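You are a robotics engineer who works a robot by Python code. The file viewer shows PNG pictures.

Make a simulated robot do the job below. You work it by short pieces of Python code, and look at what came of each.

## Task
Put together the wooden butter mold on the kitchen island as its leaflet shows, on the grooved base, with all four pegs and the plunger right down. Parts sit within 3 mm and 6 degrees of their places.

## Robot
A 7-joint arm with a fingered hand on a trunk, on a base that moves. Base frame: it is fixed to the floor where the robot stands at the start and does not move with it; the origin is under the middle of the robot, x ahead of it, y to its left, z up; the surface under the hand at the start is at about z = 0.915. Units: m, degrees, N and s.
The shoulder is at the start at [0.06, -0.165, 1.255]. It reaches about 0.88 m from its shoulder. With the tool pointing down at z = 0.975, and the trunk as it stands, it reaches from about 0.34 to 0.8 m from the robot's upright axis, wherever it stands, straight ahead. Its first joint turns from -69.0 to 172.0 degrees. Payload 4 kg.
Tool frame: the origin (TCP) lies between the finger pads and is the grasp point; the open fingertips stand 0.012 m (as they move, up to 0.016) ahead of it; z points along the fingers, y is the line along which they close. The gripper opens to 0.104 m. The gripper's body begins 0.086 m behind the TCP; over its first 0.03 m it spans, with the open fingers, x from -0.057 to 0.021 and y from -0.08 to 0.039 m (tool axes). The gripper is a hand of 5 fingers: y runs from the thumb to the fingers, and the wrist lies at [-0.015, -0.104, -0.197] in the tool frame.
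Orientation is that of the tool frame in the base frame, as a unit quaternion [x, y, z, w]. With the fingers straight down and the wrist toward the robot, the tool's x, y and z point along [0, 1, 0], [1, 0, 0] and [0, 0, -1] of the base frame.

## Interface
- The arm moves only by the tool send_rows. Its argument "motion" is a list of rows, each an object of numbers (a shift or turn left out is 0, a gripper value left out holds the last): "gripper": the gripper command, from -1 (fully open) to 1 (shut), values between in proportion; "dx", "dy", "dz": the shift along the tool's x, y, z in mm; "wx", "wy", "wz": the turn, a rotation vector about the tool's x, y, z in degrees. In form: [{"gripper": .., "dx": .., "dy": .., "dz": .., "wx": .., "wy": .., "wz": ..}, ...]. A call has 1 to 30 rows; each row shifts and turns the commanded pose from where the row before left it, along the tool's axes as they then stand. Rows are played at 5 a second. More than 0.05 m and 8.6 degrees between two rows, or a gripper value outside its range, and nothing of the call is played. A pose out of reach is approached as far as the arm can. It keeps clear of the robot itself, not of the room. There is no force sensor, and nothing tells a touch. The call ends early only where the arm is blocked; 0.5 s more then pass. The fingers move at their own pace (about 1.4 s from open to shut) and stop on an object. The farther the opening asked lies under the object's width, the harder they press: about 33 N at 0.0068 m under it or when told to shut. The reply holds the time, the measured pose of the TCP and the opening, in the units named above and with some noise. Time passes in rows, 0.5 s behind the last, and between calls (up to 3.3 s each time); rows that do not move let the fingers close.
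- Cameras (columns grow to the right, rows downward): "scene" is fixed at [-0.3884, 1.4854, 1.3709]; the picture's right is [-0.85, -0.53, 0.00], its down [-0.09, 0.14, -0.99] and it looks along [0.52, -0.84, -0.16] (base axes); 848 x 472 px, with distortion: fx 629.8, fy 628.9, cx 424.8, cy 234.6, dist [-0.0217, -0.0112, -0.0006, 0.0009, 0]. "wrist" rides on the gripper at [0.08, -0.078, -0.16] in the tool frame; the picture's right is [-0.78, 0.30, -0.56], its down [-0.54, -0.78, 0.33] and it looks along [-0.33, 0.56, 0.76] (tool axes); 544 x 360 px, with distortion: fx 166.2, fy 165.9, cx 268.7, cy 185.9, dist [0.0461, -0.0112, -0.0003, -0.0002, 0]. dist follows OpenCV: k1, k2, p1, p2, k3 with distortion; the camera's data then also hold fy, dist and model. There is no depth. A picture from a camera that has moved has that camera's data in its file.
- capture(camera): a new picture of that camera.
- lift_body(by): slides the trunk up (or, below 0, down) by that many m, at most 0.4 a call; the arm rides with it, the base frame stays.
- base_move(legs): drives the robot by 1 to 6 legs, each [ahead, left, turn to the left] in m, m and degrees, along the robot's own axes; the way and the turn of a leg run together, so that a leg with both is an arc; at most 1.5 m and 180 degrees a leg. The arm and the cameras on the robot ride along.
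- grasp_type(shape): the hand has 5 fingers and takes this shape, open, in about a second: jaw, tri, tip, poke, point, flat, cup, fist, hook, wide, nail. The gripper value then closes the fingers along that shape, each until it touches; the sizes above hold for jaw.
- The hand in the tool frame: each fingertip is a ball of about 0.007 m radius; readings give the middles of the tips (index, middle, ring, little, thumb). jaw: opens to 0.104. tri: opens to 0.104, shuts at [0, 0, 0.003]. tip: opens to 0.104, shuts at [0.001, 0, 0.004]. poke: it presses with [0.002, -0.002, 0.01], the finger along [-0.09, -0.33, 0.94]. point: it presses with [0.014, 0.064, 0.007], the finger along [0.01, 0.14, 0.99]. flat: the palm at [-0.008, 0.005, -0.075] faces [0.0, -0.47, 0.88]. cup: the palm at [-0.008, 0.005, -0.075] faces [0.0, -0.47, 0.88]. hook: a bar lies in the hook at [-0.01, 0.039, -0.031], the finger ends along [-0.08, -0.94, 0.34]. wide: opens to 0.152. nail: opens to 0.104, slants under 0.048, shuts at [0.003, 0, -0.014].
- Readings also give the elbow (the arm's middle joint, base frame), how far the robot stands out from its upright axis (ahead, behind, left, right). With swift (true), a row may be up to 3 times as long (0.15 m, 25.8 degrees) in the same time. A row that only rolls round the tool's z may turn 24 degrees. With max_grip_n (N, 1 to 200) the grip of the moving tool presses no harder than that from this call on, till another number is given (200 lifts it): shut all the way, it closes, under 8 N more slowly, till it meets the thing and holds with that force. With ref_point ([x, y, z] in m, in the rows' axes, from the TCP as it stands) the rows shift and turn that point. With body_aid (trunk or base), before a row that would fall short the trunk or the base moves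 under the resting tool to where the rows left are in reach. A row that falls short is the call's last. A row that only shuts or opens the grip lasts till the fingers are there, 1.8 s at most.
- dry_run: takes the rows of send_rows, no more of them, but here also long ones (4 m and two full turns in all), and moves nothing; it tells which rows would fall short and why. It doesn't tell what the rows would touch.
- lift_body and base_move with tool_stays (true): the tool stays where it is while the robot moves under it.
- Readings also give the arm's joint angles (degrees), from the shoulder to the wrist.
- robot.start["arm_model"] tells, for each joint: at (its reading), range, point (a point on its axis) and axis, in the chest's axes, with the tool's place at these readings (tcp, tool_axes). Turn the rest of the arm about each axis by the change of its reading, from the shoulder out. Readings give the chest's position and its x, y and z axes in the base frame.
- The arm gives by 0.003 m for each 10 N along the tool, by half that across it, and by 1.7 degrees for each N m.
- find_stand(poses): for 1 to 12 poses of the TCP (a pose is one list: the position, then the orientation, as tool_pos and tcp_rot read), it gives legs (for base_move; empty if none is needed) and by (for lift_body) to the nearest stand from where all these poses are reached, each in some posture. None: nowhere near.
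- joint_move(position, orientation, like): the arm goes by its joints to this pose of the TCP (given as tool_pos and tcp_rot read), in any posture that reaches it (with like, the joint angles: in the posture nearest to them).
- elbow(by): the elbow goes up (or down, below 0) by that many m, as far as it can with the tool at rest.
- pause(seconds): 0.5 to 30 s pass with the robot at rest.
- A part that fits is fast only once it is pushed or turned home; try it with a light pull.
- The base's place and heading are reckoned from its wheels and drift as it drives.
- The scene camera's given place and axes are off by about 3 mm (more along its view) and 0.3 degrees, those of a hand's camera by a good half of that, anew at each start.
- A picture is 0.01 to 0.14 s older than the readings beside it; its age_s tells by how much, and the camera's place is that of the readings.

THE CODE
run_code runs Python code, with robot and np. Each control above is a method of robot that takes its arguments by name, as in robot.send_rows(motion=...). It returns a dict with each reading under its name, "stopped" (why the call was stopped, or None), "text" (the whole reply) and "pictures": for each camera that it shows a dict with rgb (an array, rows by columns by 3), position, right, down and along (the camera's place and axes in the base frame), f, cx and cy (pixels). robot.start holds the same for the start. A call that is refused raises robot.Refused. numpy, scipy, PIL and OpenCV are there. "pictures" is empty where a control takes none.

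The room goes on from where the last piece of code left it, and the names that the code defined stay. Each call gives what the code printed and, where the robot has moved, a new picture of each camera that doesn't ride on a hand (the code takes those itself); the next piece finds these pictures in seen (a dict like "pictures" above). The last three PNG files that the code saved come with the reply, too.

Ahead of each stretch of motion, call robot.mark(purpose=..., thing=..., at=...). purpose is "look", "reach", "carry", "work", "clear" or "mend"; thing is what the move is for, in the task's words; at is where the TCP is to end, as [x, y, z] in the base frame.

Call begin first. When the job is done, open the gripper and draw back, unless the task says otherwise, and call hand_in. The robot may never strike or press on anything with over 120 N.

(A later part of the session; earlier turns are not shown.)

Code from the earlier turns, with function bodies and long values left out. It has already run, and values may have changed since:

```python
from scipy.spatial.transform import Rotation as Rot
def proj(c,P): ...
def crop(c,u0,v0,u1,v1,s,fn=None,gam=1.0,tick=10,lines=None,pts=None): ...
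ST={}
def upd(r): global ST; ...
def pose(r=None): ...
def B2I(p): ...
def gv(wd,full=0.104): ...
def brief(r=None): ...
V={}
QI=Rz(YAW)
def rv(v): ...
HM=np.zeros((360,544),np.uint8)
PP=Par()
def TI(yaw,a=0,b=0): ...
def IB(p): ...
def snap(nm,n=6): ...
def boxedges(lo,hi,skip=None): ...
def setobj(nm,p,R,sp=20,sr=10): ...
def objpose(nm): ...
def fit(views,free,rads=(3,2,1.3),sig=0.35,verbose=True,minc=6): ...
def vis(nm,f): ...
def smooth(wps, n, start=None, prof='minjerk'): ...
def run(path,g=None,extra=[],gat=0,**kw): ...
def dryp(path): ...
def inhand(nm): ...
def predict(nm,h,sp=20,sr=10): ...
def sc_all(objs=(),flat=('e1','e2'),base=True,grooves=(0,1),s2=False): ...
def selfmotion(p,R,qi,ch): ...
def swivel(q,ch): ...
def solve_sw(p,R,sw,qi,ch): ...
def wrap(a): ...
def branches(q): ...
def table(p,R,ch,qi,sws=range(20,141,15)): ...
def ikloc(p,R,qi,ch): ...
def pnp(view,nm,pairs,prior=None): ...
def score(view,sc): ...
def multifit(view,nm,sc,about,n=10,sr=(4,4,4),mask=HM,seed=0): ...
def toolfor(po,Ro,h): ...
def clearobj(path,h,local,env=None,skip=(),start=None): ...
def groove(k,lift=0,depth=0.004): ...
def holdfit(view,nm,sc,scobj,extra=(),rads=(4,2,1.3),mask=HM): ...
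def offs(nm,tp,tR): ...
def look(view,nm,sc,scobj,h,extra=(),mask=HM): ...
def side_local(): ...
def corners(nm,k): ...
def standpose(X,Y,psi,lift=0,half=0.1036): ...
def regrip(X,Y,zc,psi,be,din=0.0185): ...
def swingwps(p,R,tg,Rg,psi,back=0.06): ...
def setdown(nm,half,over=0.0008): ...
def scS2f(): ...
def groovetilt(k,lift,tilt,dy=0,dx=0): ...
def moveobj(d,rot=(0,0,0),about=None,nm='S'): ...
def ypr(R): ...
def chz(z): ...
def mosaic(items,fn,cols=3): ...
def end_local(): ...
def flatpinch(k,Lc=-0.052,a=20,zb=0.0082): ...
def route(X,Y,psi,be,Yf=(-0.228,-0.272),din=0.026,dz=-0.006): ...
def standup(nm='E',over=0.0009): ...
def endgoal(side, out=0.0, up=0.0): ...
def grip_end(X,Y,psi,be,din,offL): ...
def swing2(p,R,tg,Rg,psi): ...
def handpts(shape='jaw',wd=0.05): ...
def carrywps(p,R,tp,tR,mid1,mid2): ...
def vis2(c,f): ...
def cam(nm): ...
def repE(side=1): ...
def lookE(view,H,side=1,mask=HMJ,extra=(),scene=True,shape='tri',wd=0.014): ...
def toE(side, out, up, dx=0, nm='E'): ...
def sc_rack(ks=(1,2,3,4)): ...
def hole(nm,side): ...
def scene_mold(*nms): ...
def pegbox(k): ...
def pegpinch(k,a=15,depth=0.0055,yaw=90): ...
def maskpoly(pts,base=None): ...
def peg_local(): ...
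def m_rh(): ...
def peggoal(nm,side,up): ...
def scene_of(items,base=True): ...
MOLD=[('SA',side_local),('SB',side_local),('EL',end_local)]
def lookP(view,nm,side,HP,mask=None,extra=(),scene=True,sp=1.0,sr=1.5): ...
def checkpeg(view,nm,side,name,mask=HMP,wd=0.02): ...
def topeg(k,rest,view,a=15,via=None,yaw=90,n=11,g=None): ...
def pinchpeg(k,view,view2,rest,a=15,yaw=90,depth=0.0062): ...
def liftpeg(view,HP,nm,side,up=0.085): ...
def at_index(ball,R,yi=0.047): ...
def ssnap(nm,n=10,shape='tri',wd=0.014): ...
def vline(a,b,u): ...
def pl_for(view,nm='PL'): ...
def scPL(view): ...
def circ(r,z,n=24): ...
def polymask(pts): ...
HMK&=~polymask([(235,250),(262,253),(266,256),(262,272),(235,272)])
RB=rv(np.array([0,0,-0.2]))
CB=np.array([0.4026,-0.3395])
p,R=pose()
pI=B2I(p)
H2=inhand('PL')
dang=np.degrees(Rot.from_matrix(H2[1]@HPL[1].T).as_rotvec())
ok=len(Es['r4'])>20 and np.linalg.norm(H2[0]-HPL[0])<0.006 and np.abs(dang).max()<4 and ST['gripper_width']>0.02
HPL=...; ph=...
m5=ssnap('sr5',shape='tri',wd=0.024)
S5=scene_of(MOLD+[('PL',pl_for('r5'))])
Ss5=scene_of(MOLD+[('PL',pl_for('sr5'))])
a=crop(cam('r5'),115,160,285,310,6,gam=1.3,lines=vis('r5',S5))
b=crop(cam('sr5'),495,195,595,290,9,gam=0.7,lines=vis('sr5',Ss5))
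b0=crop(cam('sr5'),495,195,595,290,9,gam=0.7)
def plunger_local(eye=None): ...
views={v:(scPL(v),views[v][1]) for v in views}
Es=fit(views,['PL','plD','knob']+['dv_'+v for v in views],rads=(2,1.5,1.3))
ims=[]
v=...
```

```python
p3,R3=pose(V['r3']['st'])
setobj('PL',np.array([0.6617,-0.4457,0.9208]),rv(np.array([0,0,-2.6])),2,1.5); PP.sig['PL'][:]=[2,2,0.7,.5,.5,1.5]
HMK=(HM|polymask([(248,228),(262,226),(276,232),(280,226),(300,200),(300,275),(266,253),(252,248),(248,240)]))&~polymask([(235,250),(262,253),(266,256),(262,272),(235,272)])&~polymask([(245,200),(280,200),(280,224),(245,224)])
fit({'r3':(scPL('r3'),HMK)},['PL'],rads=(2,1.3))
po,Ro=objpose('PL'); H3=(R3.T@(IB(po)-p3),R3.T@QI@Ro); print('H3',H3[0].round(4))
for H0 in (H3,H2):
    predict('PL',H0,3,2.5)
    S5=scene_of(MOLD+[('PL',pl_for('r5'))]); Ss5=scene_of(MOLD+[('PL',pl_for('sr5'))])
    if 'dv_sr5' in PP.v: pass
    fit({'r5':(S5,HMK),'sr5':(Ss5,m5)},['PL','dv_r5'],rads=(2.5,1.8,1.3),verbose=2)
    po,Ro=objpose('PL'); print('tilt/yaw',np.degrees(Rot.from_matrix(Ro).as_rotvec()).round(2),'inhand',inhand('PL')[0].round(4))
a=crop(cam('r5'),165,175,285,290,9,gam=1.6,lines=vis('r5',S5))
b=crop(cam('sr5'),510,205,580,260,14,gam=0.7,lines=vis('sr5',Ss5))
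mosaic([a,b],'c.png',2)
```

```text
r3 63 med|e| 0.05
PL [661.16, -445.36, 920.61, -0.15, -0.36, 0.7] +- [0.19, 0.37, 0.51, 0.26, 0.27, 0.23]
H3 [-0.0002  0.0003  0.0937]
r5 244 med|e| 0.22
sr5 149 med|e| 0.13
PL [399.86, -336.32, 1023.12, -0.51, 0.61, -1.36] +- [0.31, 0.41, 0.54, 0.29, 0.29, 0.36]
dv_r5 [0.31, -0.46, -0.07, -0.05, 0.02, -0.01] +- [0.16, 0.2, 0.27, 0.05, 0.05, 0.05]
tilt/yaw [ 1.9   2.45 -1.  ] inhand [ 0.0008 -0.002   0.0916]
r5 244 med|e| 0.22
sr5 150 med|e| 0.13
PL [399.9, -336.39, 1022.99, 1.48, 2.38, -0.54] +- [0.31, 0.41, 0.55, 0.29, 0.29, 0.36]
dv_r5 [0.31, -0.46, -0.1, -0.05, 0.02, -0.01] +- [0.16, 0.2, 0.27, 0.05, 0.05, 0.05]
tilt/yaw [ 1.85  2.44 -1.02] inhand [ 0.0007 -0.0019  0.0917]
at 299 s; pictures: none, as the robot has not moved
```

View /workdir/runs/start0/c.png

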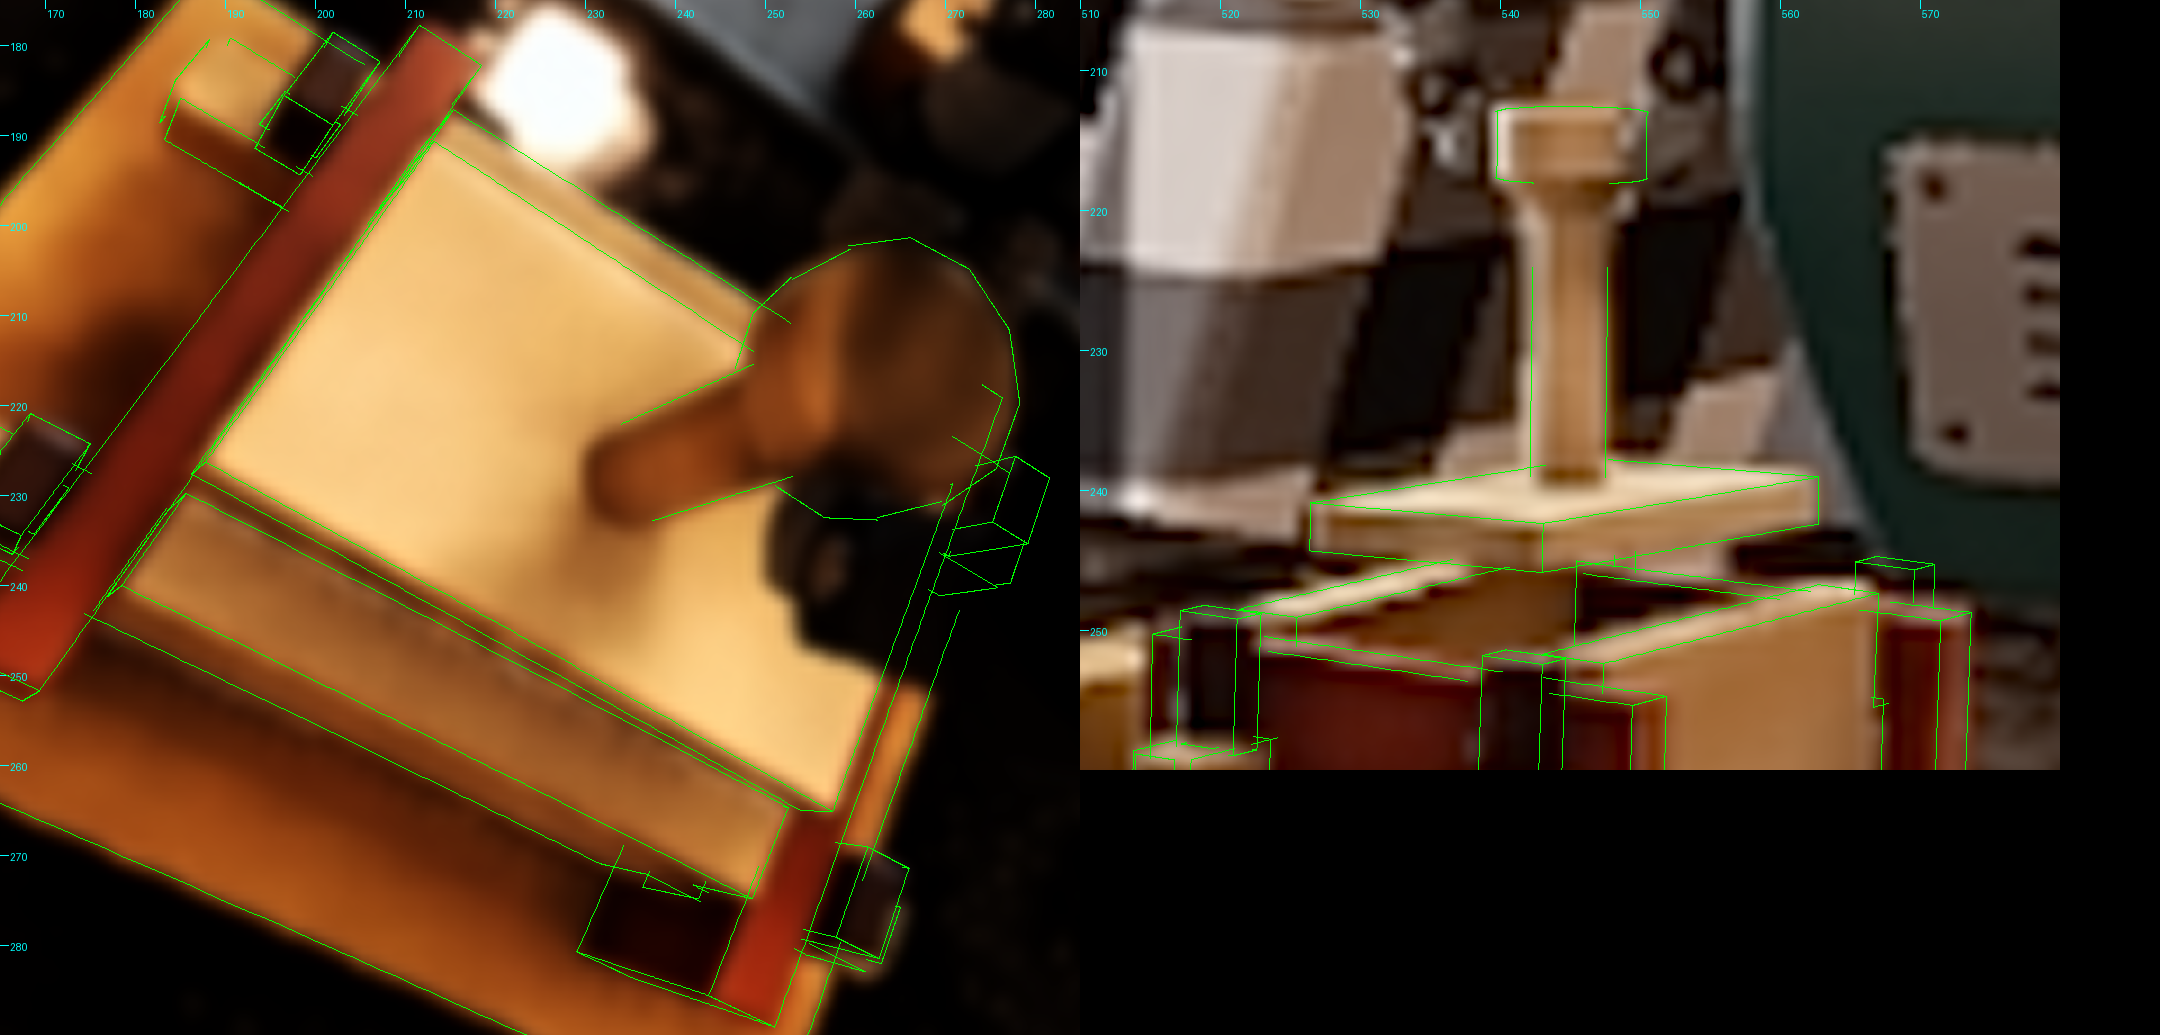

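```python
HPL=inhand('PL')
def plstep(z,n,gain=1.0,CB=CB):
    po,Ro=objpose('PL'); H=inhand('PL')
    tgt=np.r_[po[:2]+gain*(CB-po[:2]),z]
    pt,Rt=toolfor(tgt,RB,H); return smooth([(pt,Rt)],n)
def plmeas(v,H,scene=True,show=True):
    snap(v); PP.add('dv_'+v,[0]*6,[.4,.4,.4,.06,.06,.06]); predict('PL',H,1.5,1.0)
    S=scene_of(MOLD+[('PL',pl_for(v))]); vs={v:(S,HMK)}
    if scene:
        m=ssnap('s'+v,shape='tri',wd=0.024); Ss=scene_of(MOLD+[('PL',pl_for('s'+v))]); vs['s'+v]=(Ss,m)
    fit(vs,['PL','dv_'+v],rads=(2.2,1.6,1.3),verbose=2)
    po,Ro=objpose('PL'); print('off mm',((po[:2]-CB)*1000).round(1),'z',round(po[2]*1000,1),'tilt/yaw',np.degrees(Rot.from_matrix(Ro@RB.T).as_rotvec()).round(2),'inhand',inhand('PL')[0].round(4))
    a=crop(cam(v),155,165,295,305,6,gam=1.4,lines=vis(v,S)); a0=crop(cam(v),155,165,295,305,6,gam=1.4); mosaic([a0,a],'w.png',2)
    if scene:
        b0=crop(cam('s'+v),500,205,590,285,9,gam=0.7); b=crop(cam('s'+v),500,205,590,285,9,gam=0.7,lines=vis('s'+v,Ss)); mosaic([b0,b],'s.png',2)
path=plstep(1.0125,4); print(B2I(path[-1][0]),ypr(path[-1][1]))
r=run(path)
plmeas('r6',HPL)
```

```text
[ 0.40376829 -0.3411888   1.10424321] [ 3.4 -0.7  0.5]
t 300.0 stop None I [ 0.4037 -0.3422  1.1035] w 0.0231 q [100. 118. -86. 133.  81. -68.  24.] chest 1.2564
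  rows 4 err mm [-0.1 -1.  -0.7] deg [-0.22 -0.02  0.12]
r6 305 med|e| 0.18
sr6 151 med|e| 0.12
PL [403.03, -340.74, 1012.91, 0.23, -0.02, 0.31] +- [0.2, 0.41, 0.41, 0.34, 0.3, 0.23]
dv_r6 [0.45, -0.71, 0.71, -0.04, 0.02, -0.03] +- [0.14, 0.17, 0.25, 0.05, 0.05, 0.05]
off mm [ 0.4 -1.2] z 1012.9 tilt/yaw [ 0.01 -0.04  0.43] inhand [ 0.0008 -0.0014  0.0906]
at 300 s; pictures: scene, w.png, s.png
```

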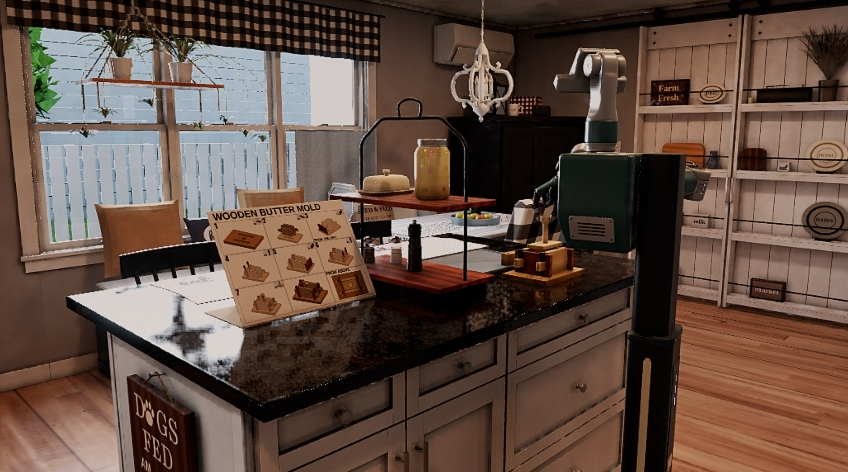

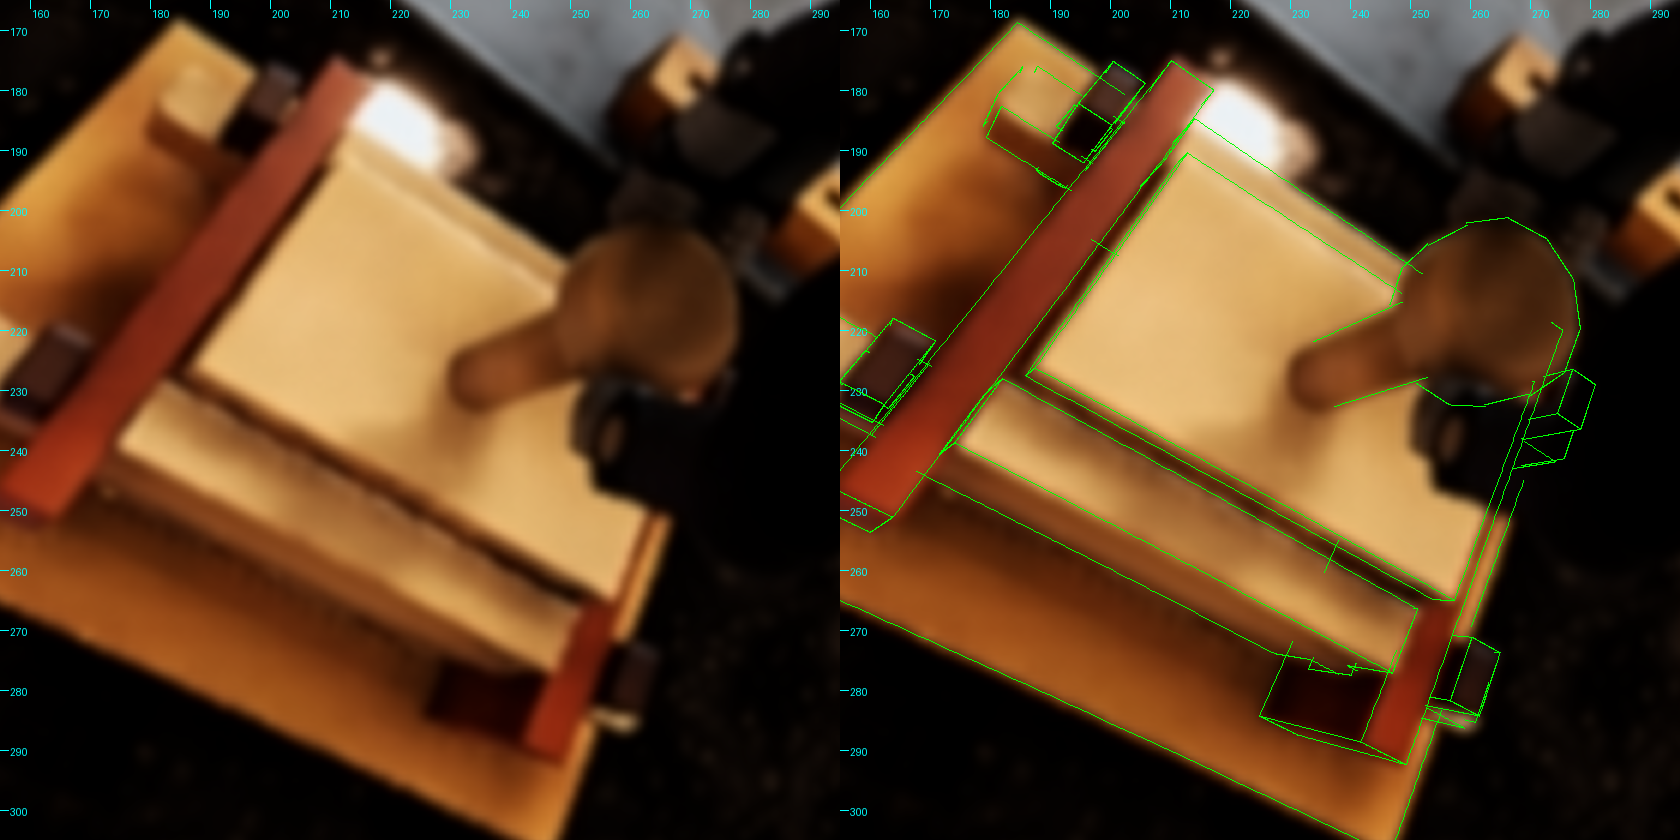

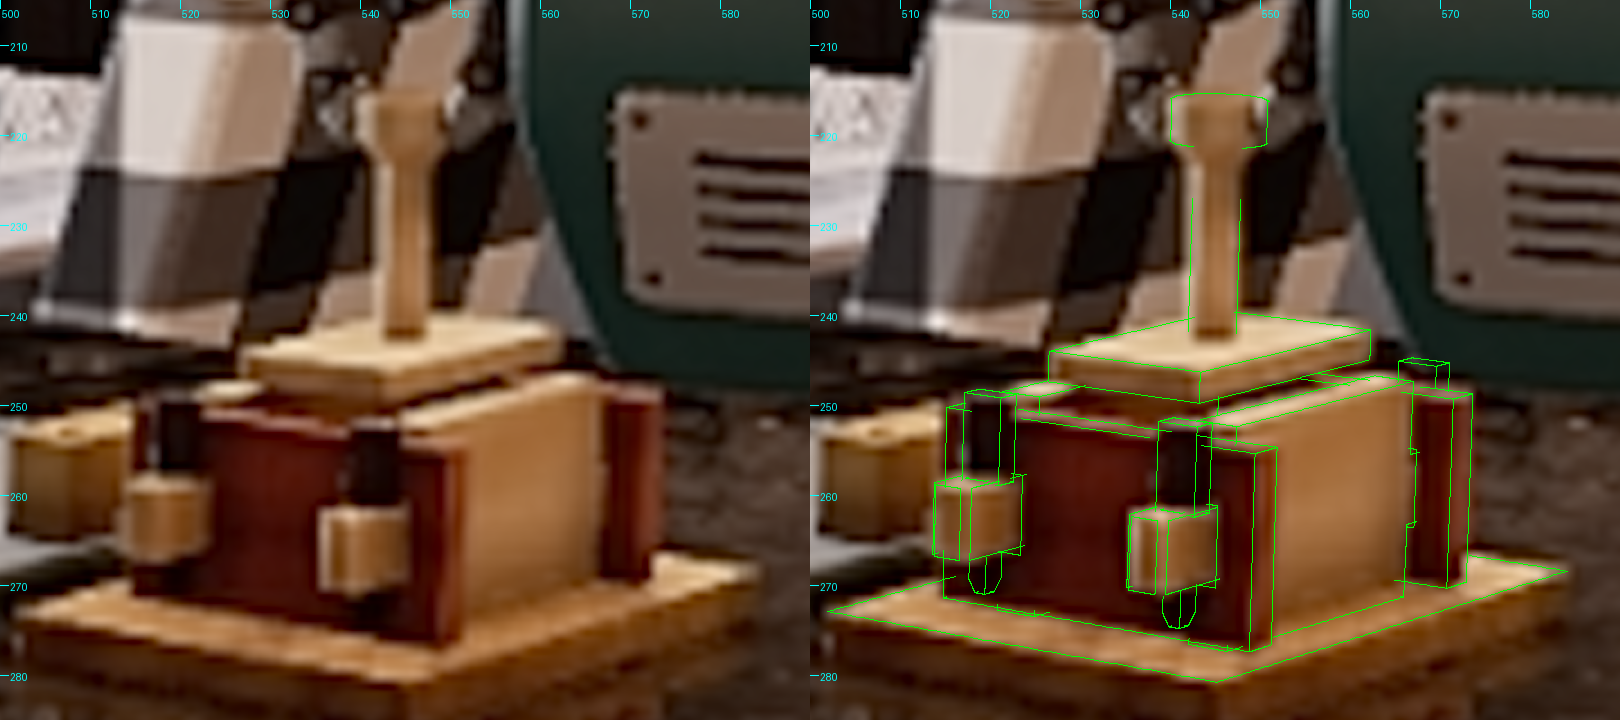

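```python
HPL=inhand('PL'); po,Ro=objpose('PL')
p1,R1=toolfor(np.r_[po[:2]+0.8*(CB-po[:2]),1.0105],RB,HPL)
path=[(p1,R1)]+[(p1-[0,0,d],R1) for d in (0.003,0.0075,0.012)]
r=run(path)
plmeas('r7',HPL)
```

```text
t 301.1 stop None I [ 0.4038 -0.3425  1.0919] w 0.0231 q [ 99. 118. -89. 134.  78. -65.  26.] chest 1.2564
  rows 4 err mm [ 0.3 -1.3  2.8] deg [ 0.01 -0.04 -0.13]
r7 246 med|e| 0.18
sr7 141 med|e| 0.13
PL [402.18, -340.54, 998.96, 0.38, 0.34, 0.16] +- [0.64, 0.44, 0.62, 0.27, 0.52, 0.79]
dv_r7 [-0.39, -0.21, -0.14, 0.0, 0.02, -0.04] +- [0.14, 0.16, 0.27, 0.05, 0.05, 0.05]
off mm [-0.4 -1. ] z 999.0 tilt/yaw [0.39 0.3  0.03] inhand [ 0.0014 -0.0023  0.0929]
at 301 s; pictures: scene, w.png, s.png
```

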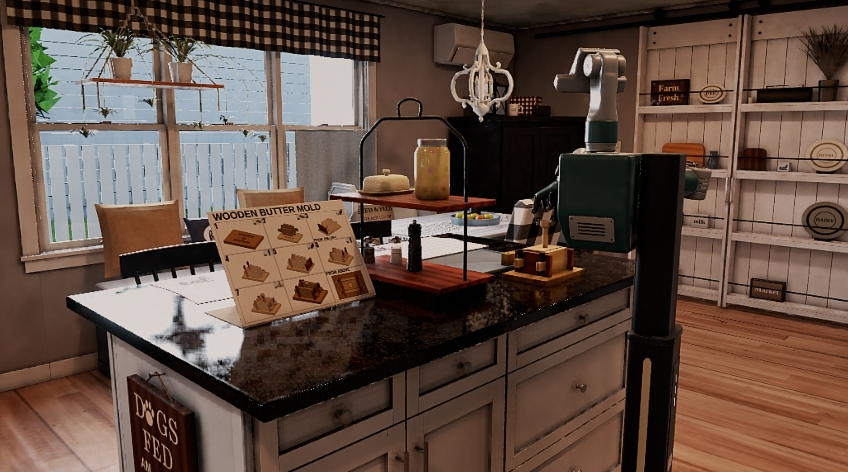

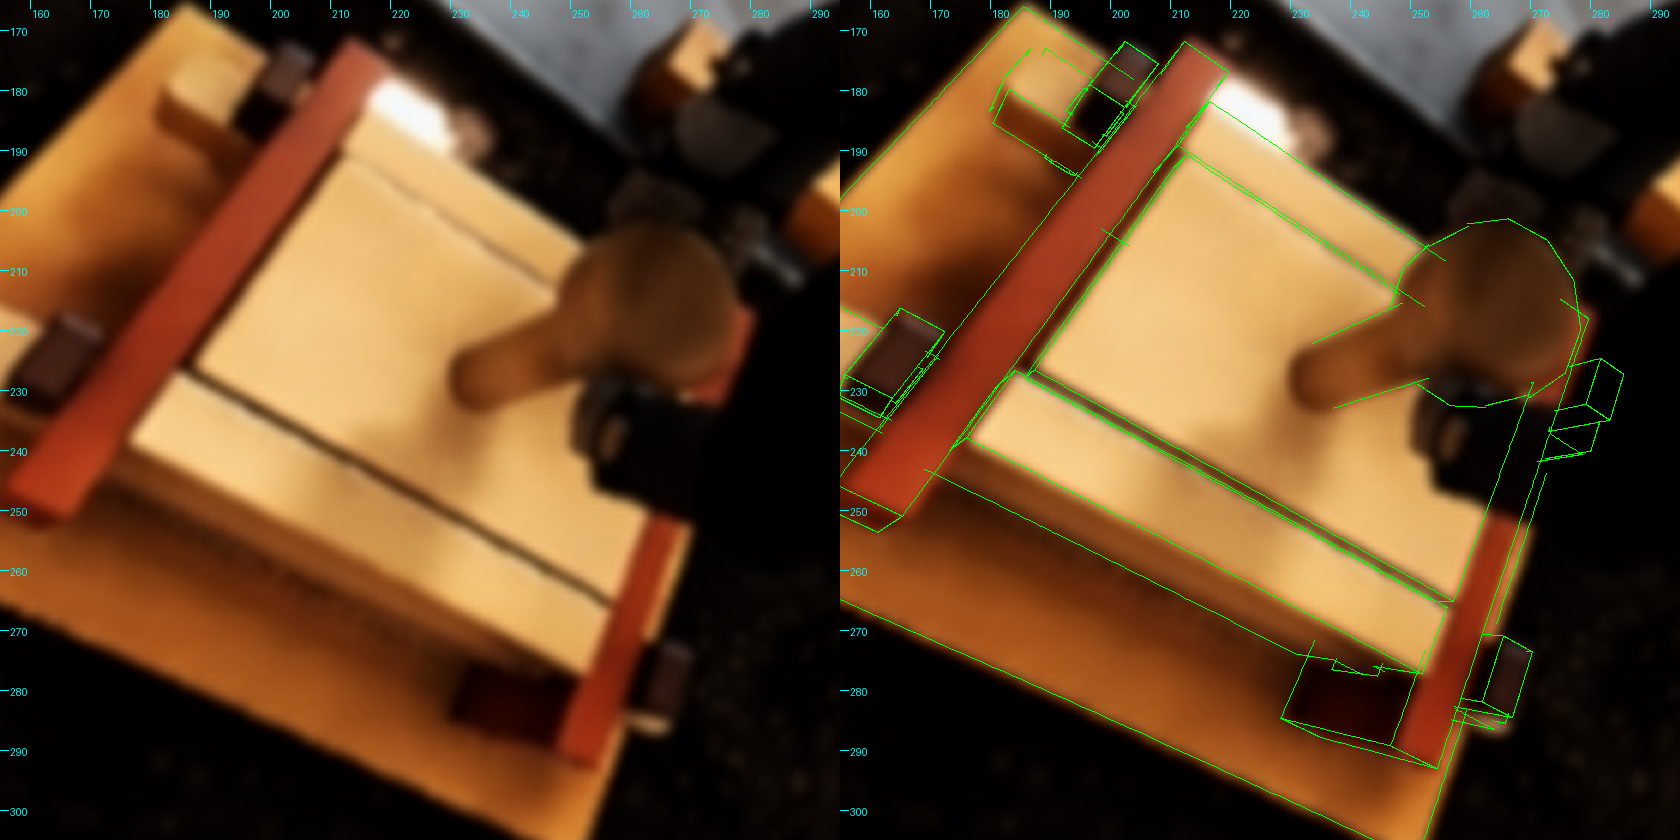

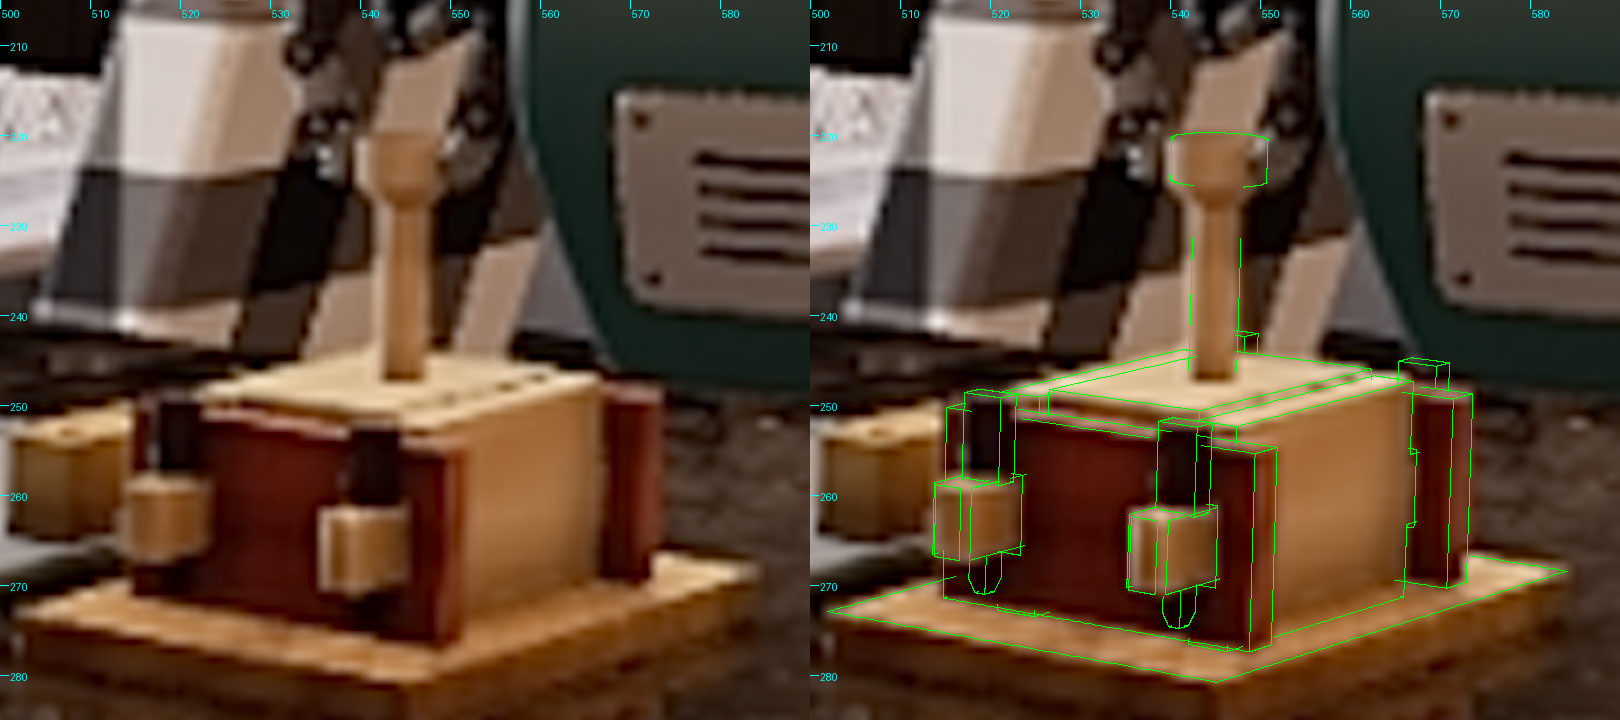

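```python
HPL=(0.5*(inhand('PL')[0]+HPL[0]),HPL[1])
p,R=pose(); p1=p+IB(np.array([0.0001,0.0010,0]))
path=[(p1-[0,0,d],R) for d in (0.003,0.008,0.014,0.020)]
r=run(path)
plmeas('r8',HPL)
```

```text
t 302.4 stop None I [ 0.4022 -0.3398  1.0713] w 0.0231 q [ 99. 119. -93. 135.  75. -62.  26.] chest 1.2568
  rows 4 err mm [-1.6  1.8 -0.6] deg [ 0.02 -0.16 -0.  ]
r8 284 med|e| 0.23
sr8 134 med|e| 0.11
PL [400.9, -338.25, 979.31, 0.24, 0.59, -0.15] +- [0.56, 0.62, 1.08, 0.33, 0.35, 0.57]
dv_r8 [0.57, -1.01, 0.18, -0.07, -0.02, -0.08] +- [0.11, 0.17, 0.24, 0.05, 0.05, 0.04]
off mm [-1.7  1.2] z 979.3 tilt/yaw [ 0.27  0.39 -0.28] inhand [ 0.0008 -0.0024  0.092 ]
at 302 s; pictures: scene, w.png, s.png
```

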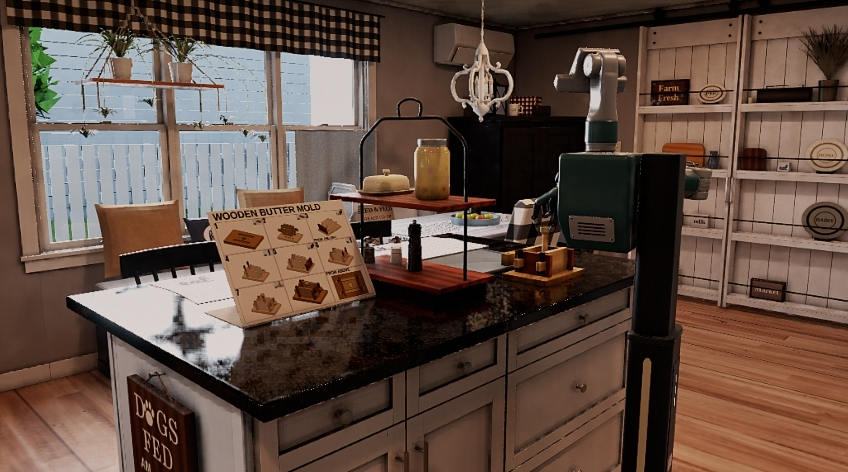

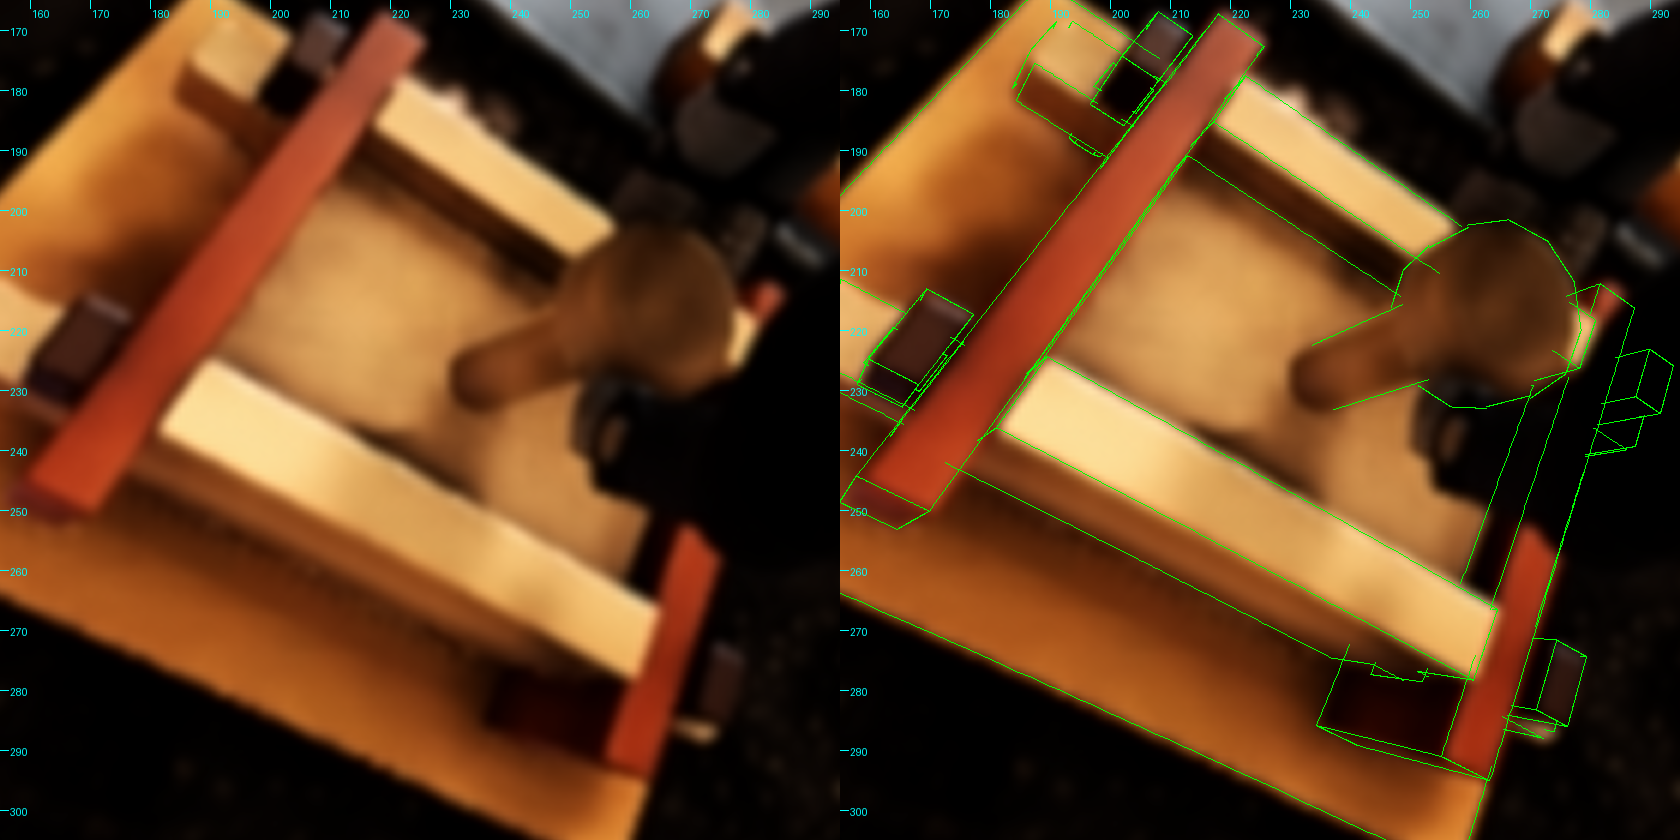

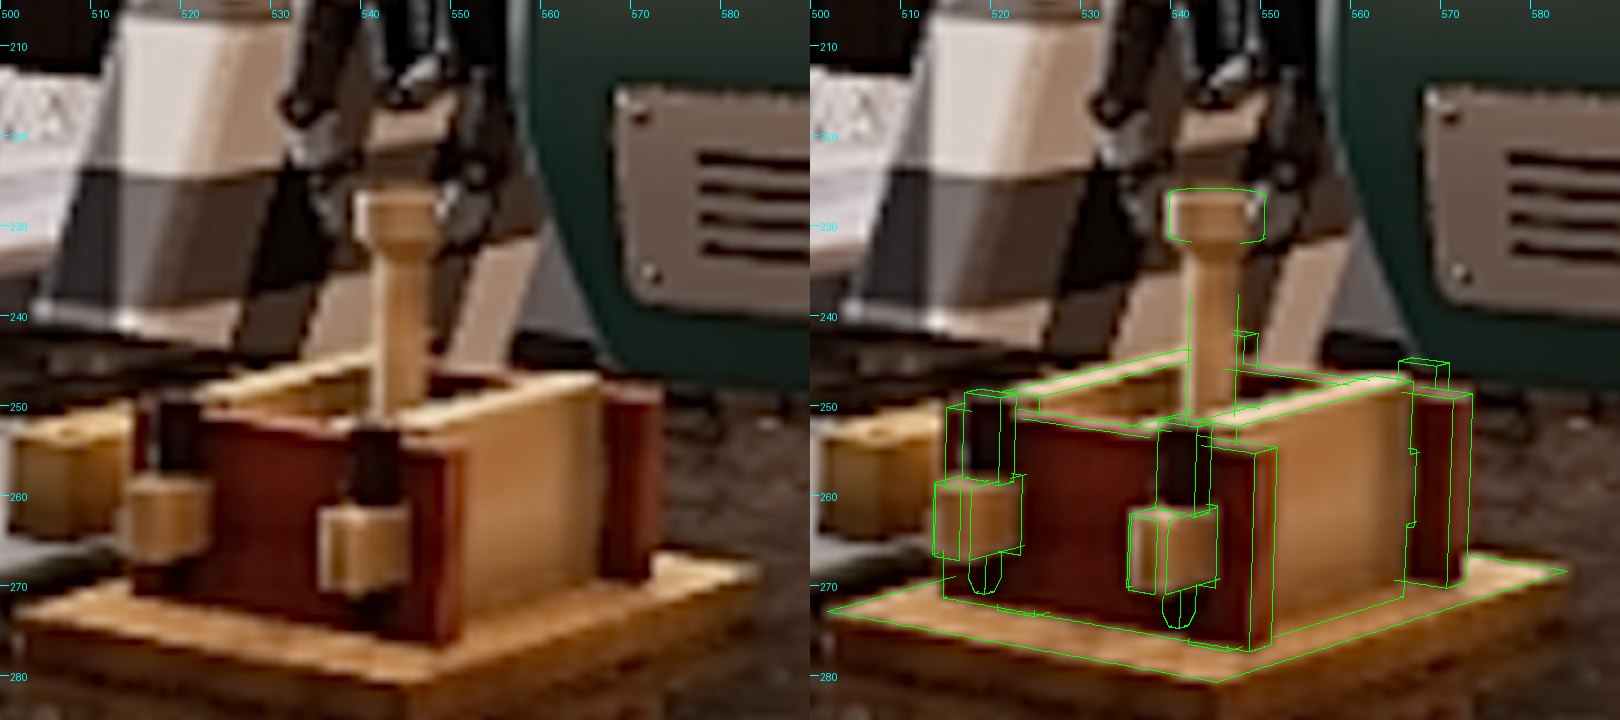

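```python
p,R=pose(); p1=p+IB(np.array([0.0009,-0.0006,0]))
robot.mark(purpose='work',thing='plunger',at=(p1-[0,0,0.047]).round(4).tolist())
path=[(p1-[0,0,d],R) for d in (0.005,0.014,0.024,0.033,0.040,0.0445,0.047,0.049)]
dryp(path)
r=run(path)
plmeas('r9',HPL)
```

```text
every row is in reach

t 304.3 stop None I [ 0.4037 -0.341   1.0269] w 0.0231 q [  97.  119. -101.  134.   67.  -54.   28.] chest 1.2557
  rows 8 err mm [ 0.5 -0.7  4.6] deg [ 0.02 -0.16  0.16]
r9 294 med|e| 0.2
sr9 122 med|e| 0.13
PL [403.42, -339.23, 935.57, 0.13, -0.14, 0.23] +- [0.68, 0.73, 1.18, 0.44, 0.5, 0.7]
dv_r9 [1.18, -0.57, -0.49, -0.03, -0.04, -0.02] +- [0.08, 0.11, 0.17, 0.05, 0.05, 0.04]
off mm [0.8 0.3] z 935.6 tilt/yaw [ 0.18 -0.51  0.27] inhand [ 0.0011 -0.0015  0.0913]
at 304 s; pictures: scene, w.png, s.png
```

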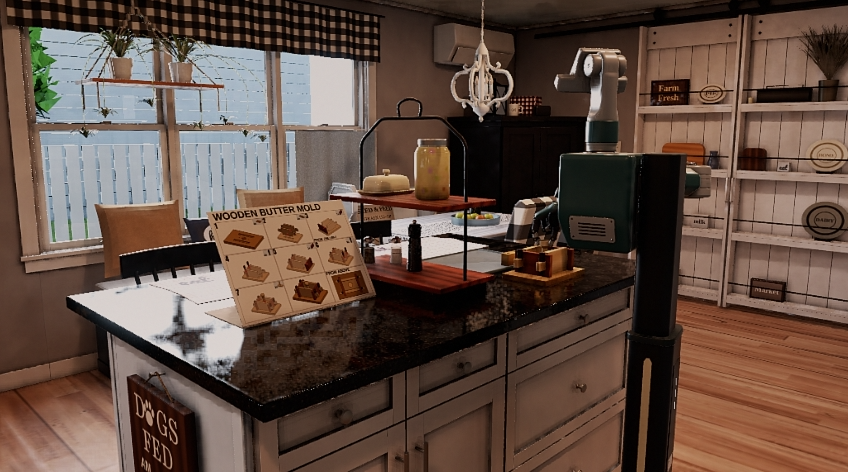

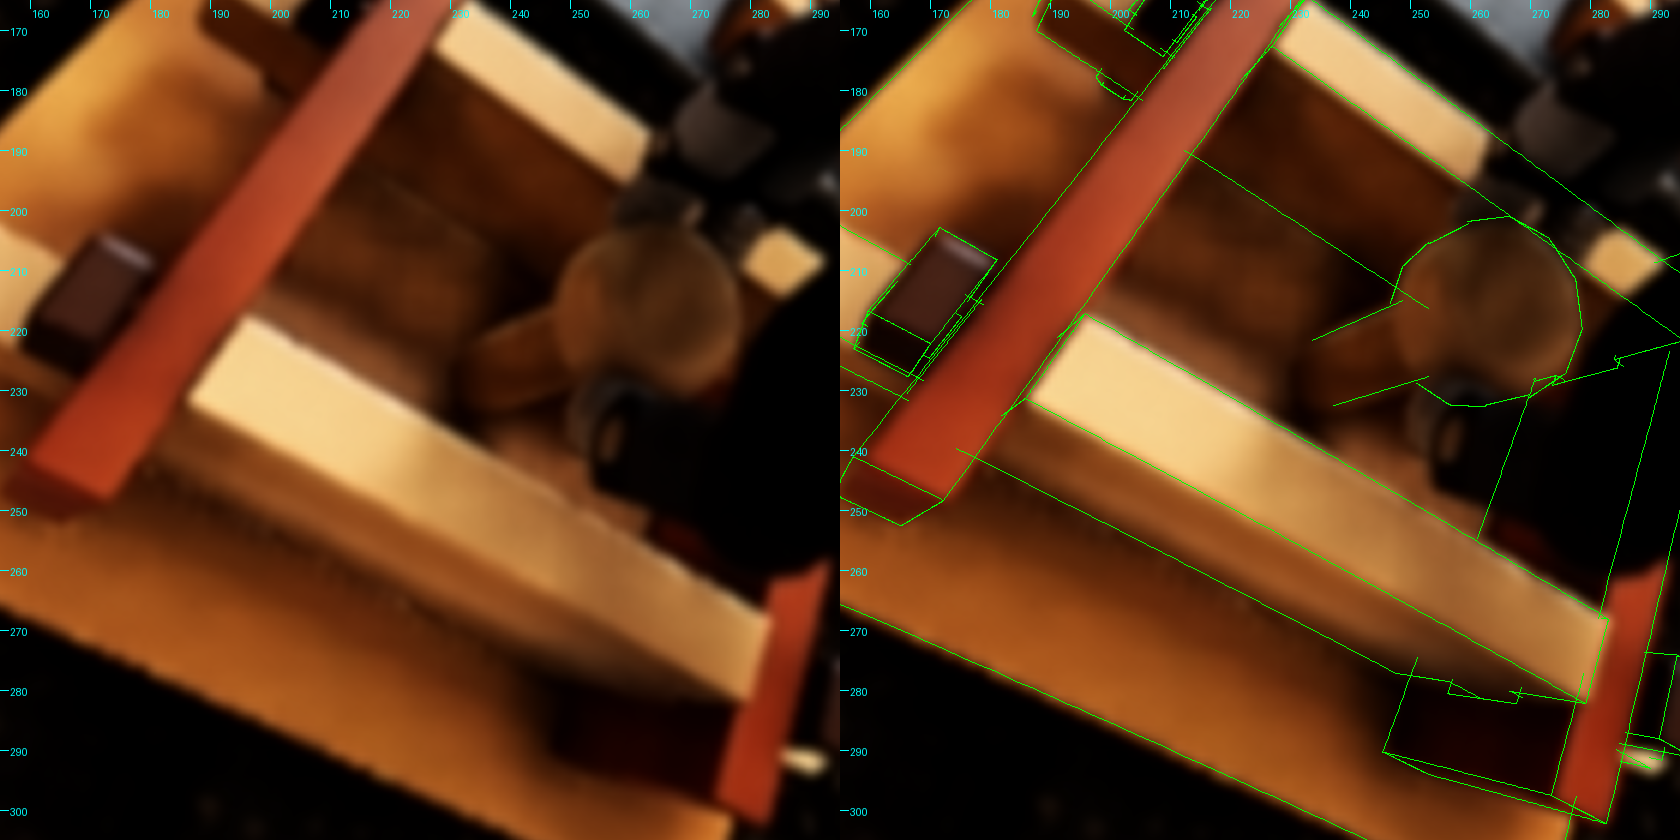

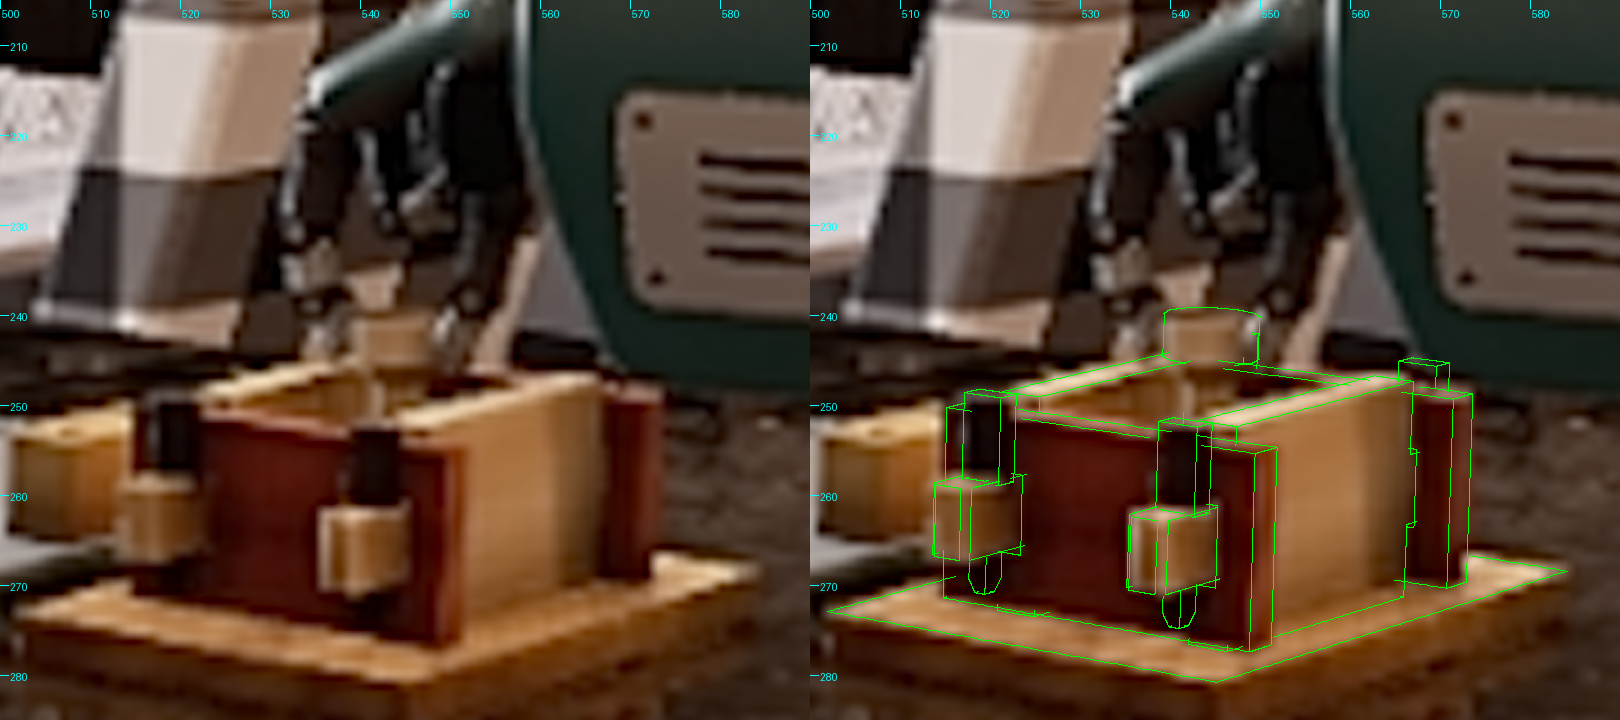

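```python
p,R=pose(); pI=B2I(p)
end=IB(pI+np.array([0.015,-0.02,0.135]))
robot.mark(purpose='clear',thing='plunger',at=end.round(4).tolist())
out=smooth([(p+[0,0,0.04],R),(end,R)],9)
dryp(out)
upd(robot.send_rows(motion=[{'gripper':gv(0.048)}])); brief()
if ST['gripper_width']>0.04:
    p,R=pose()
    out=smooth([(p+[0,0,0.04],R),(end,R)],9)
    r=run(out,g=-1.0,gat=3)
snap('z1'); PP.add('dv_z1',[0]*6,[.6,.6,.6,.08,.08,.08]); mz=ssnap('sz1',shape='tri',wd=0.1)
crop(cam('z1'),100,150,290,320,7,'w.png',gam=0.9)
crop(cam('sz1'),495,215,595,290,12,'s.png',gam=0.7)
```

```text
every row is in reach

t 306.0 stop None I [ 0.4039 -0.3408  1.0222] w 0.0488 q [  96.  119. -102.  134.   67.  -54.   29.] chest 1.2556
t 308.3 stop None I [ 0.4181 -0.3607  1.1616] w 0.1033 q [102. 112. -77. 126.  87. -77.  22.] chest 1.2546
  rows 9 err mm [-0.5  0.3 -0.3] deg [-0.  0. -0.]
at 308 s; pictures: scene, w.png, s.png
```

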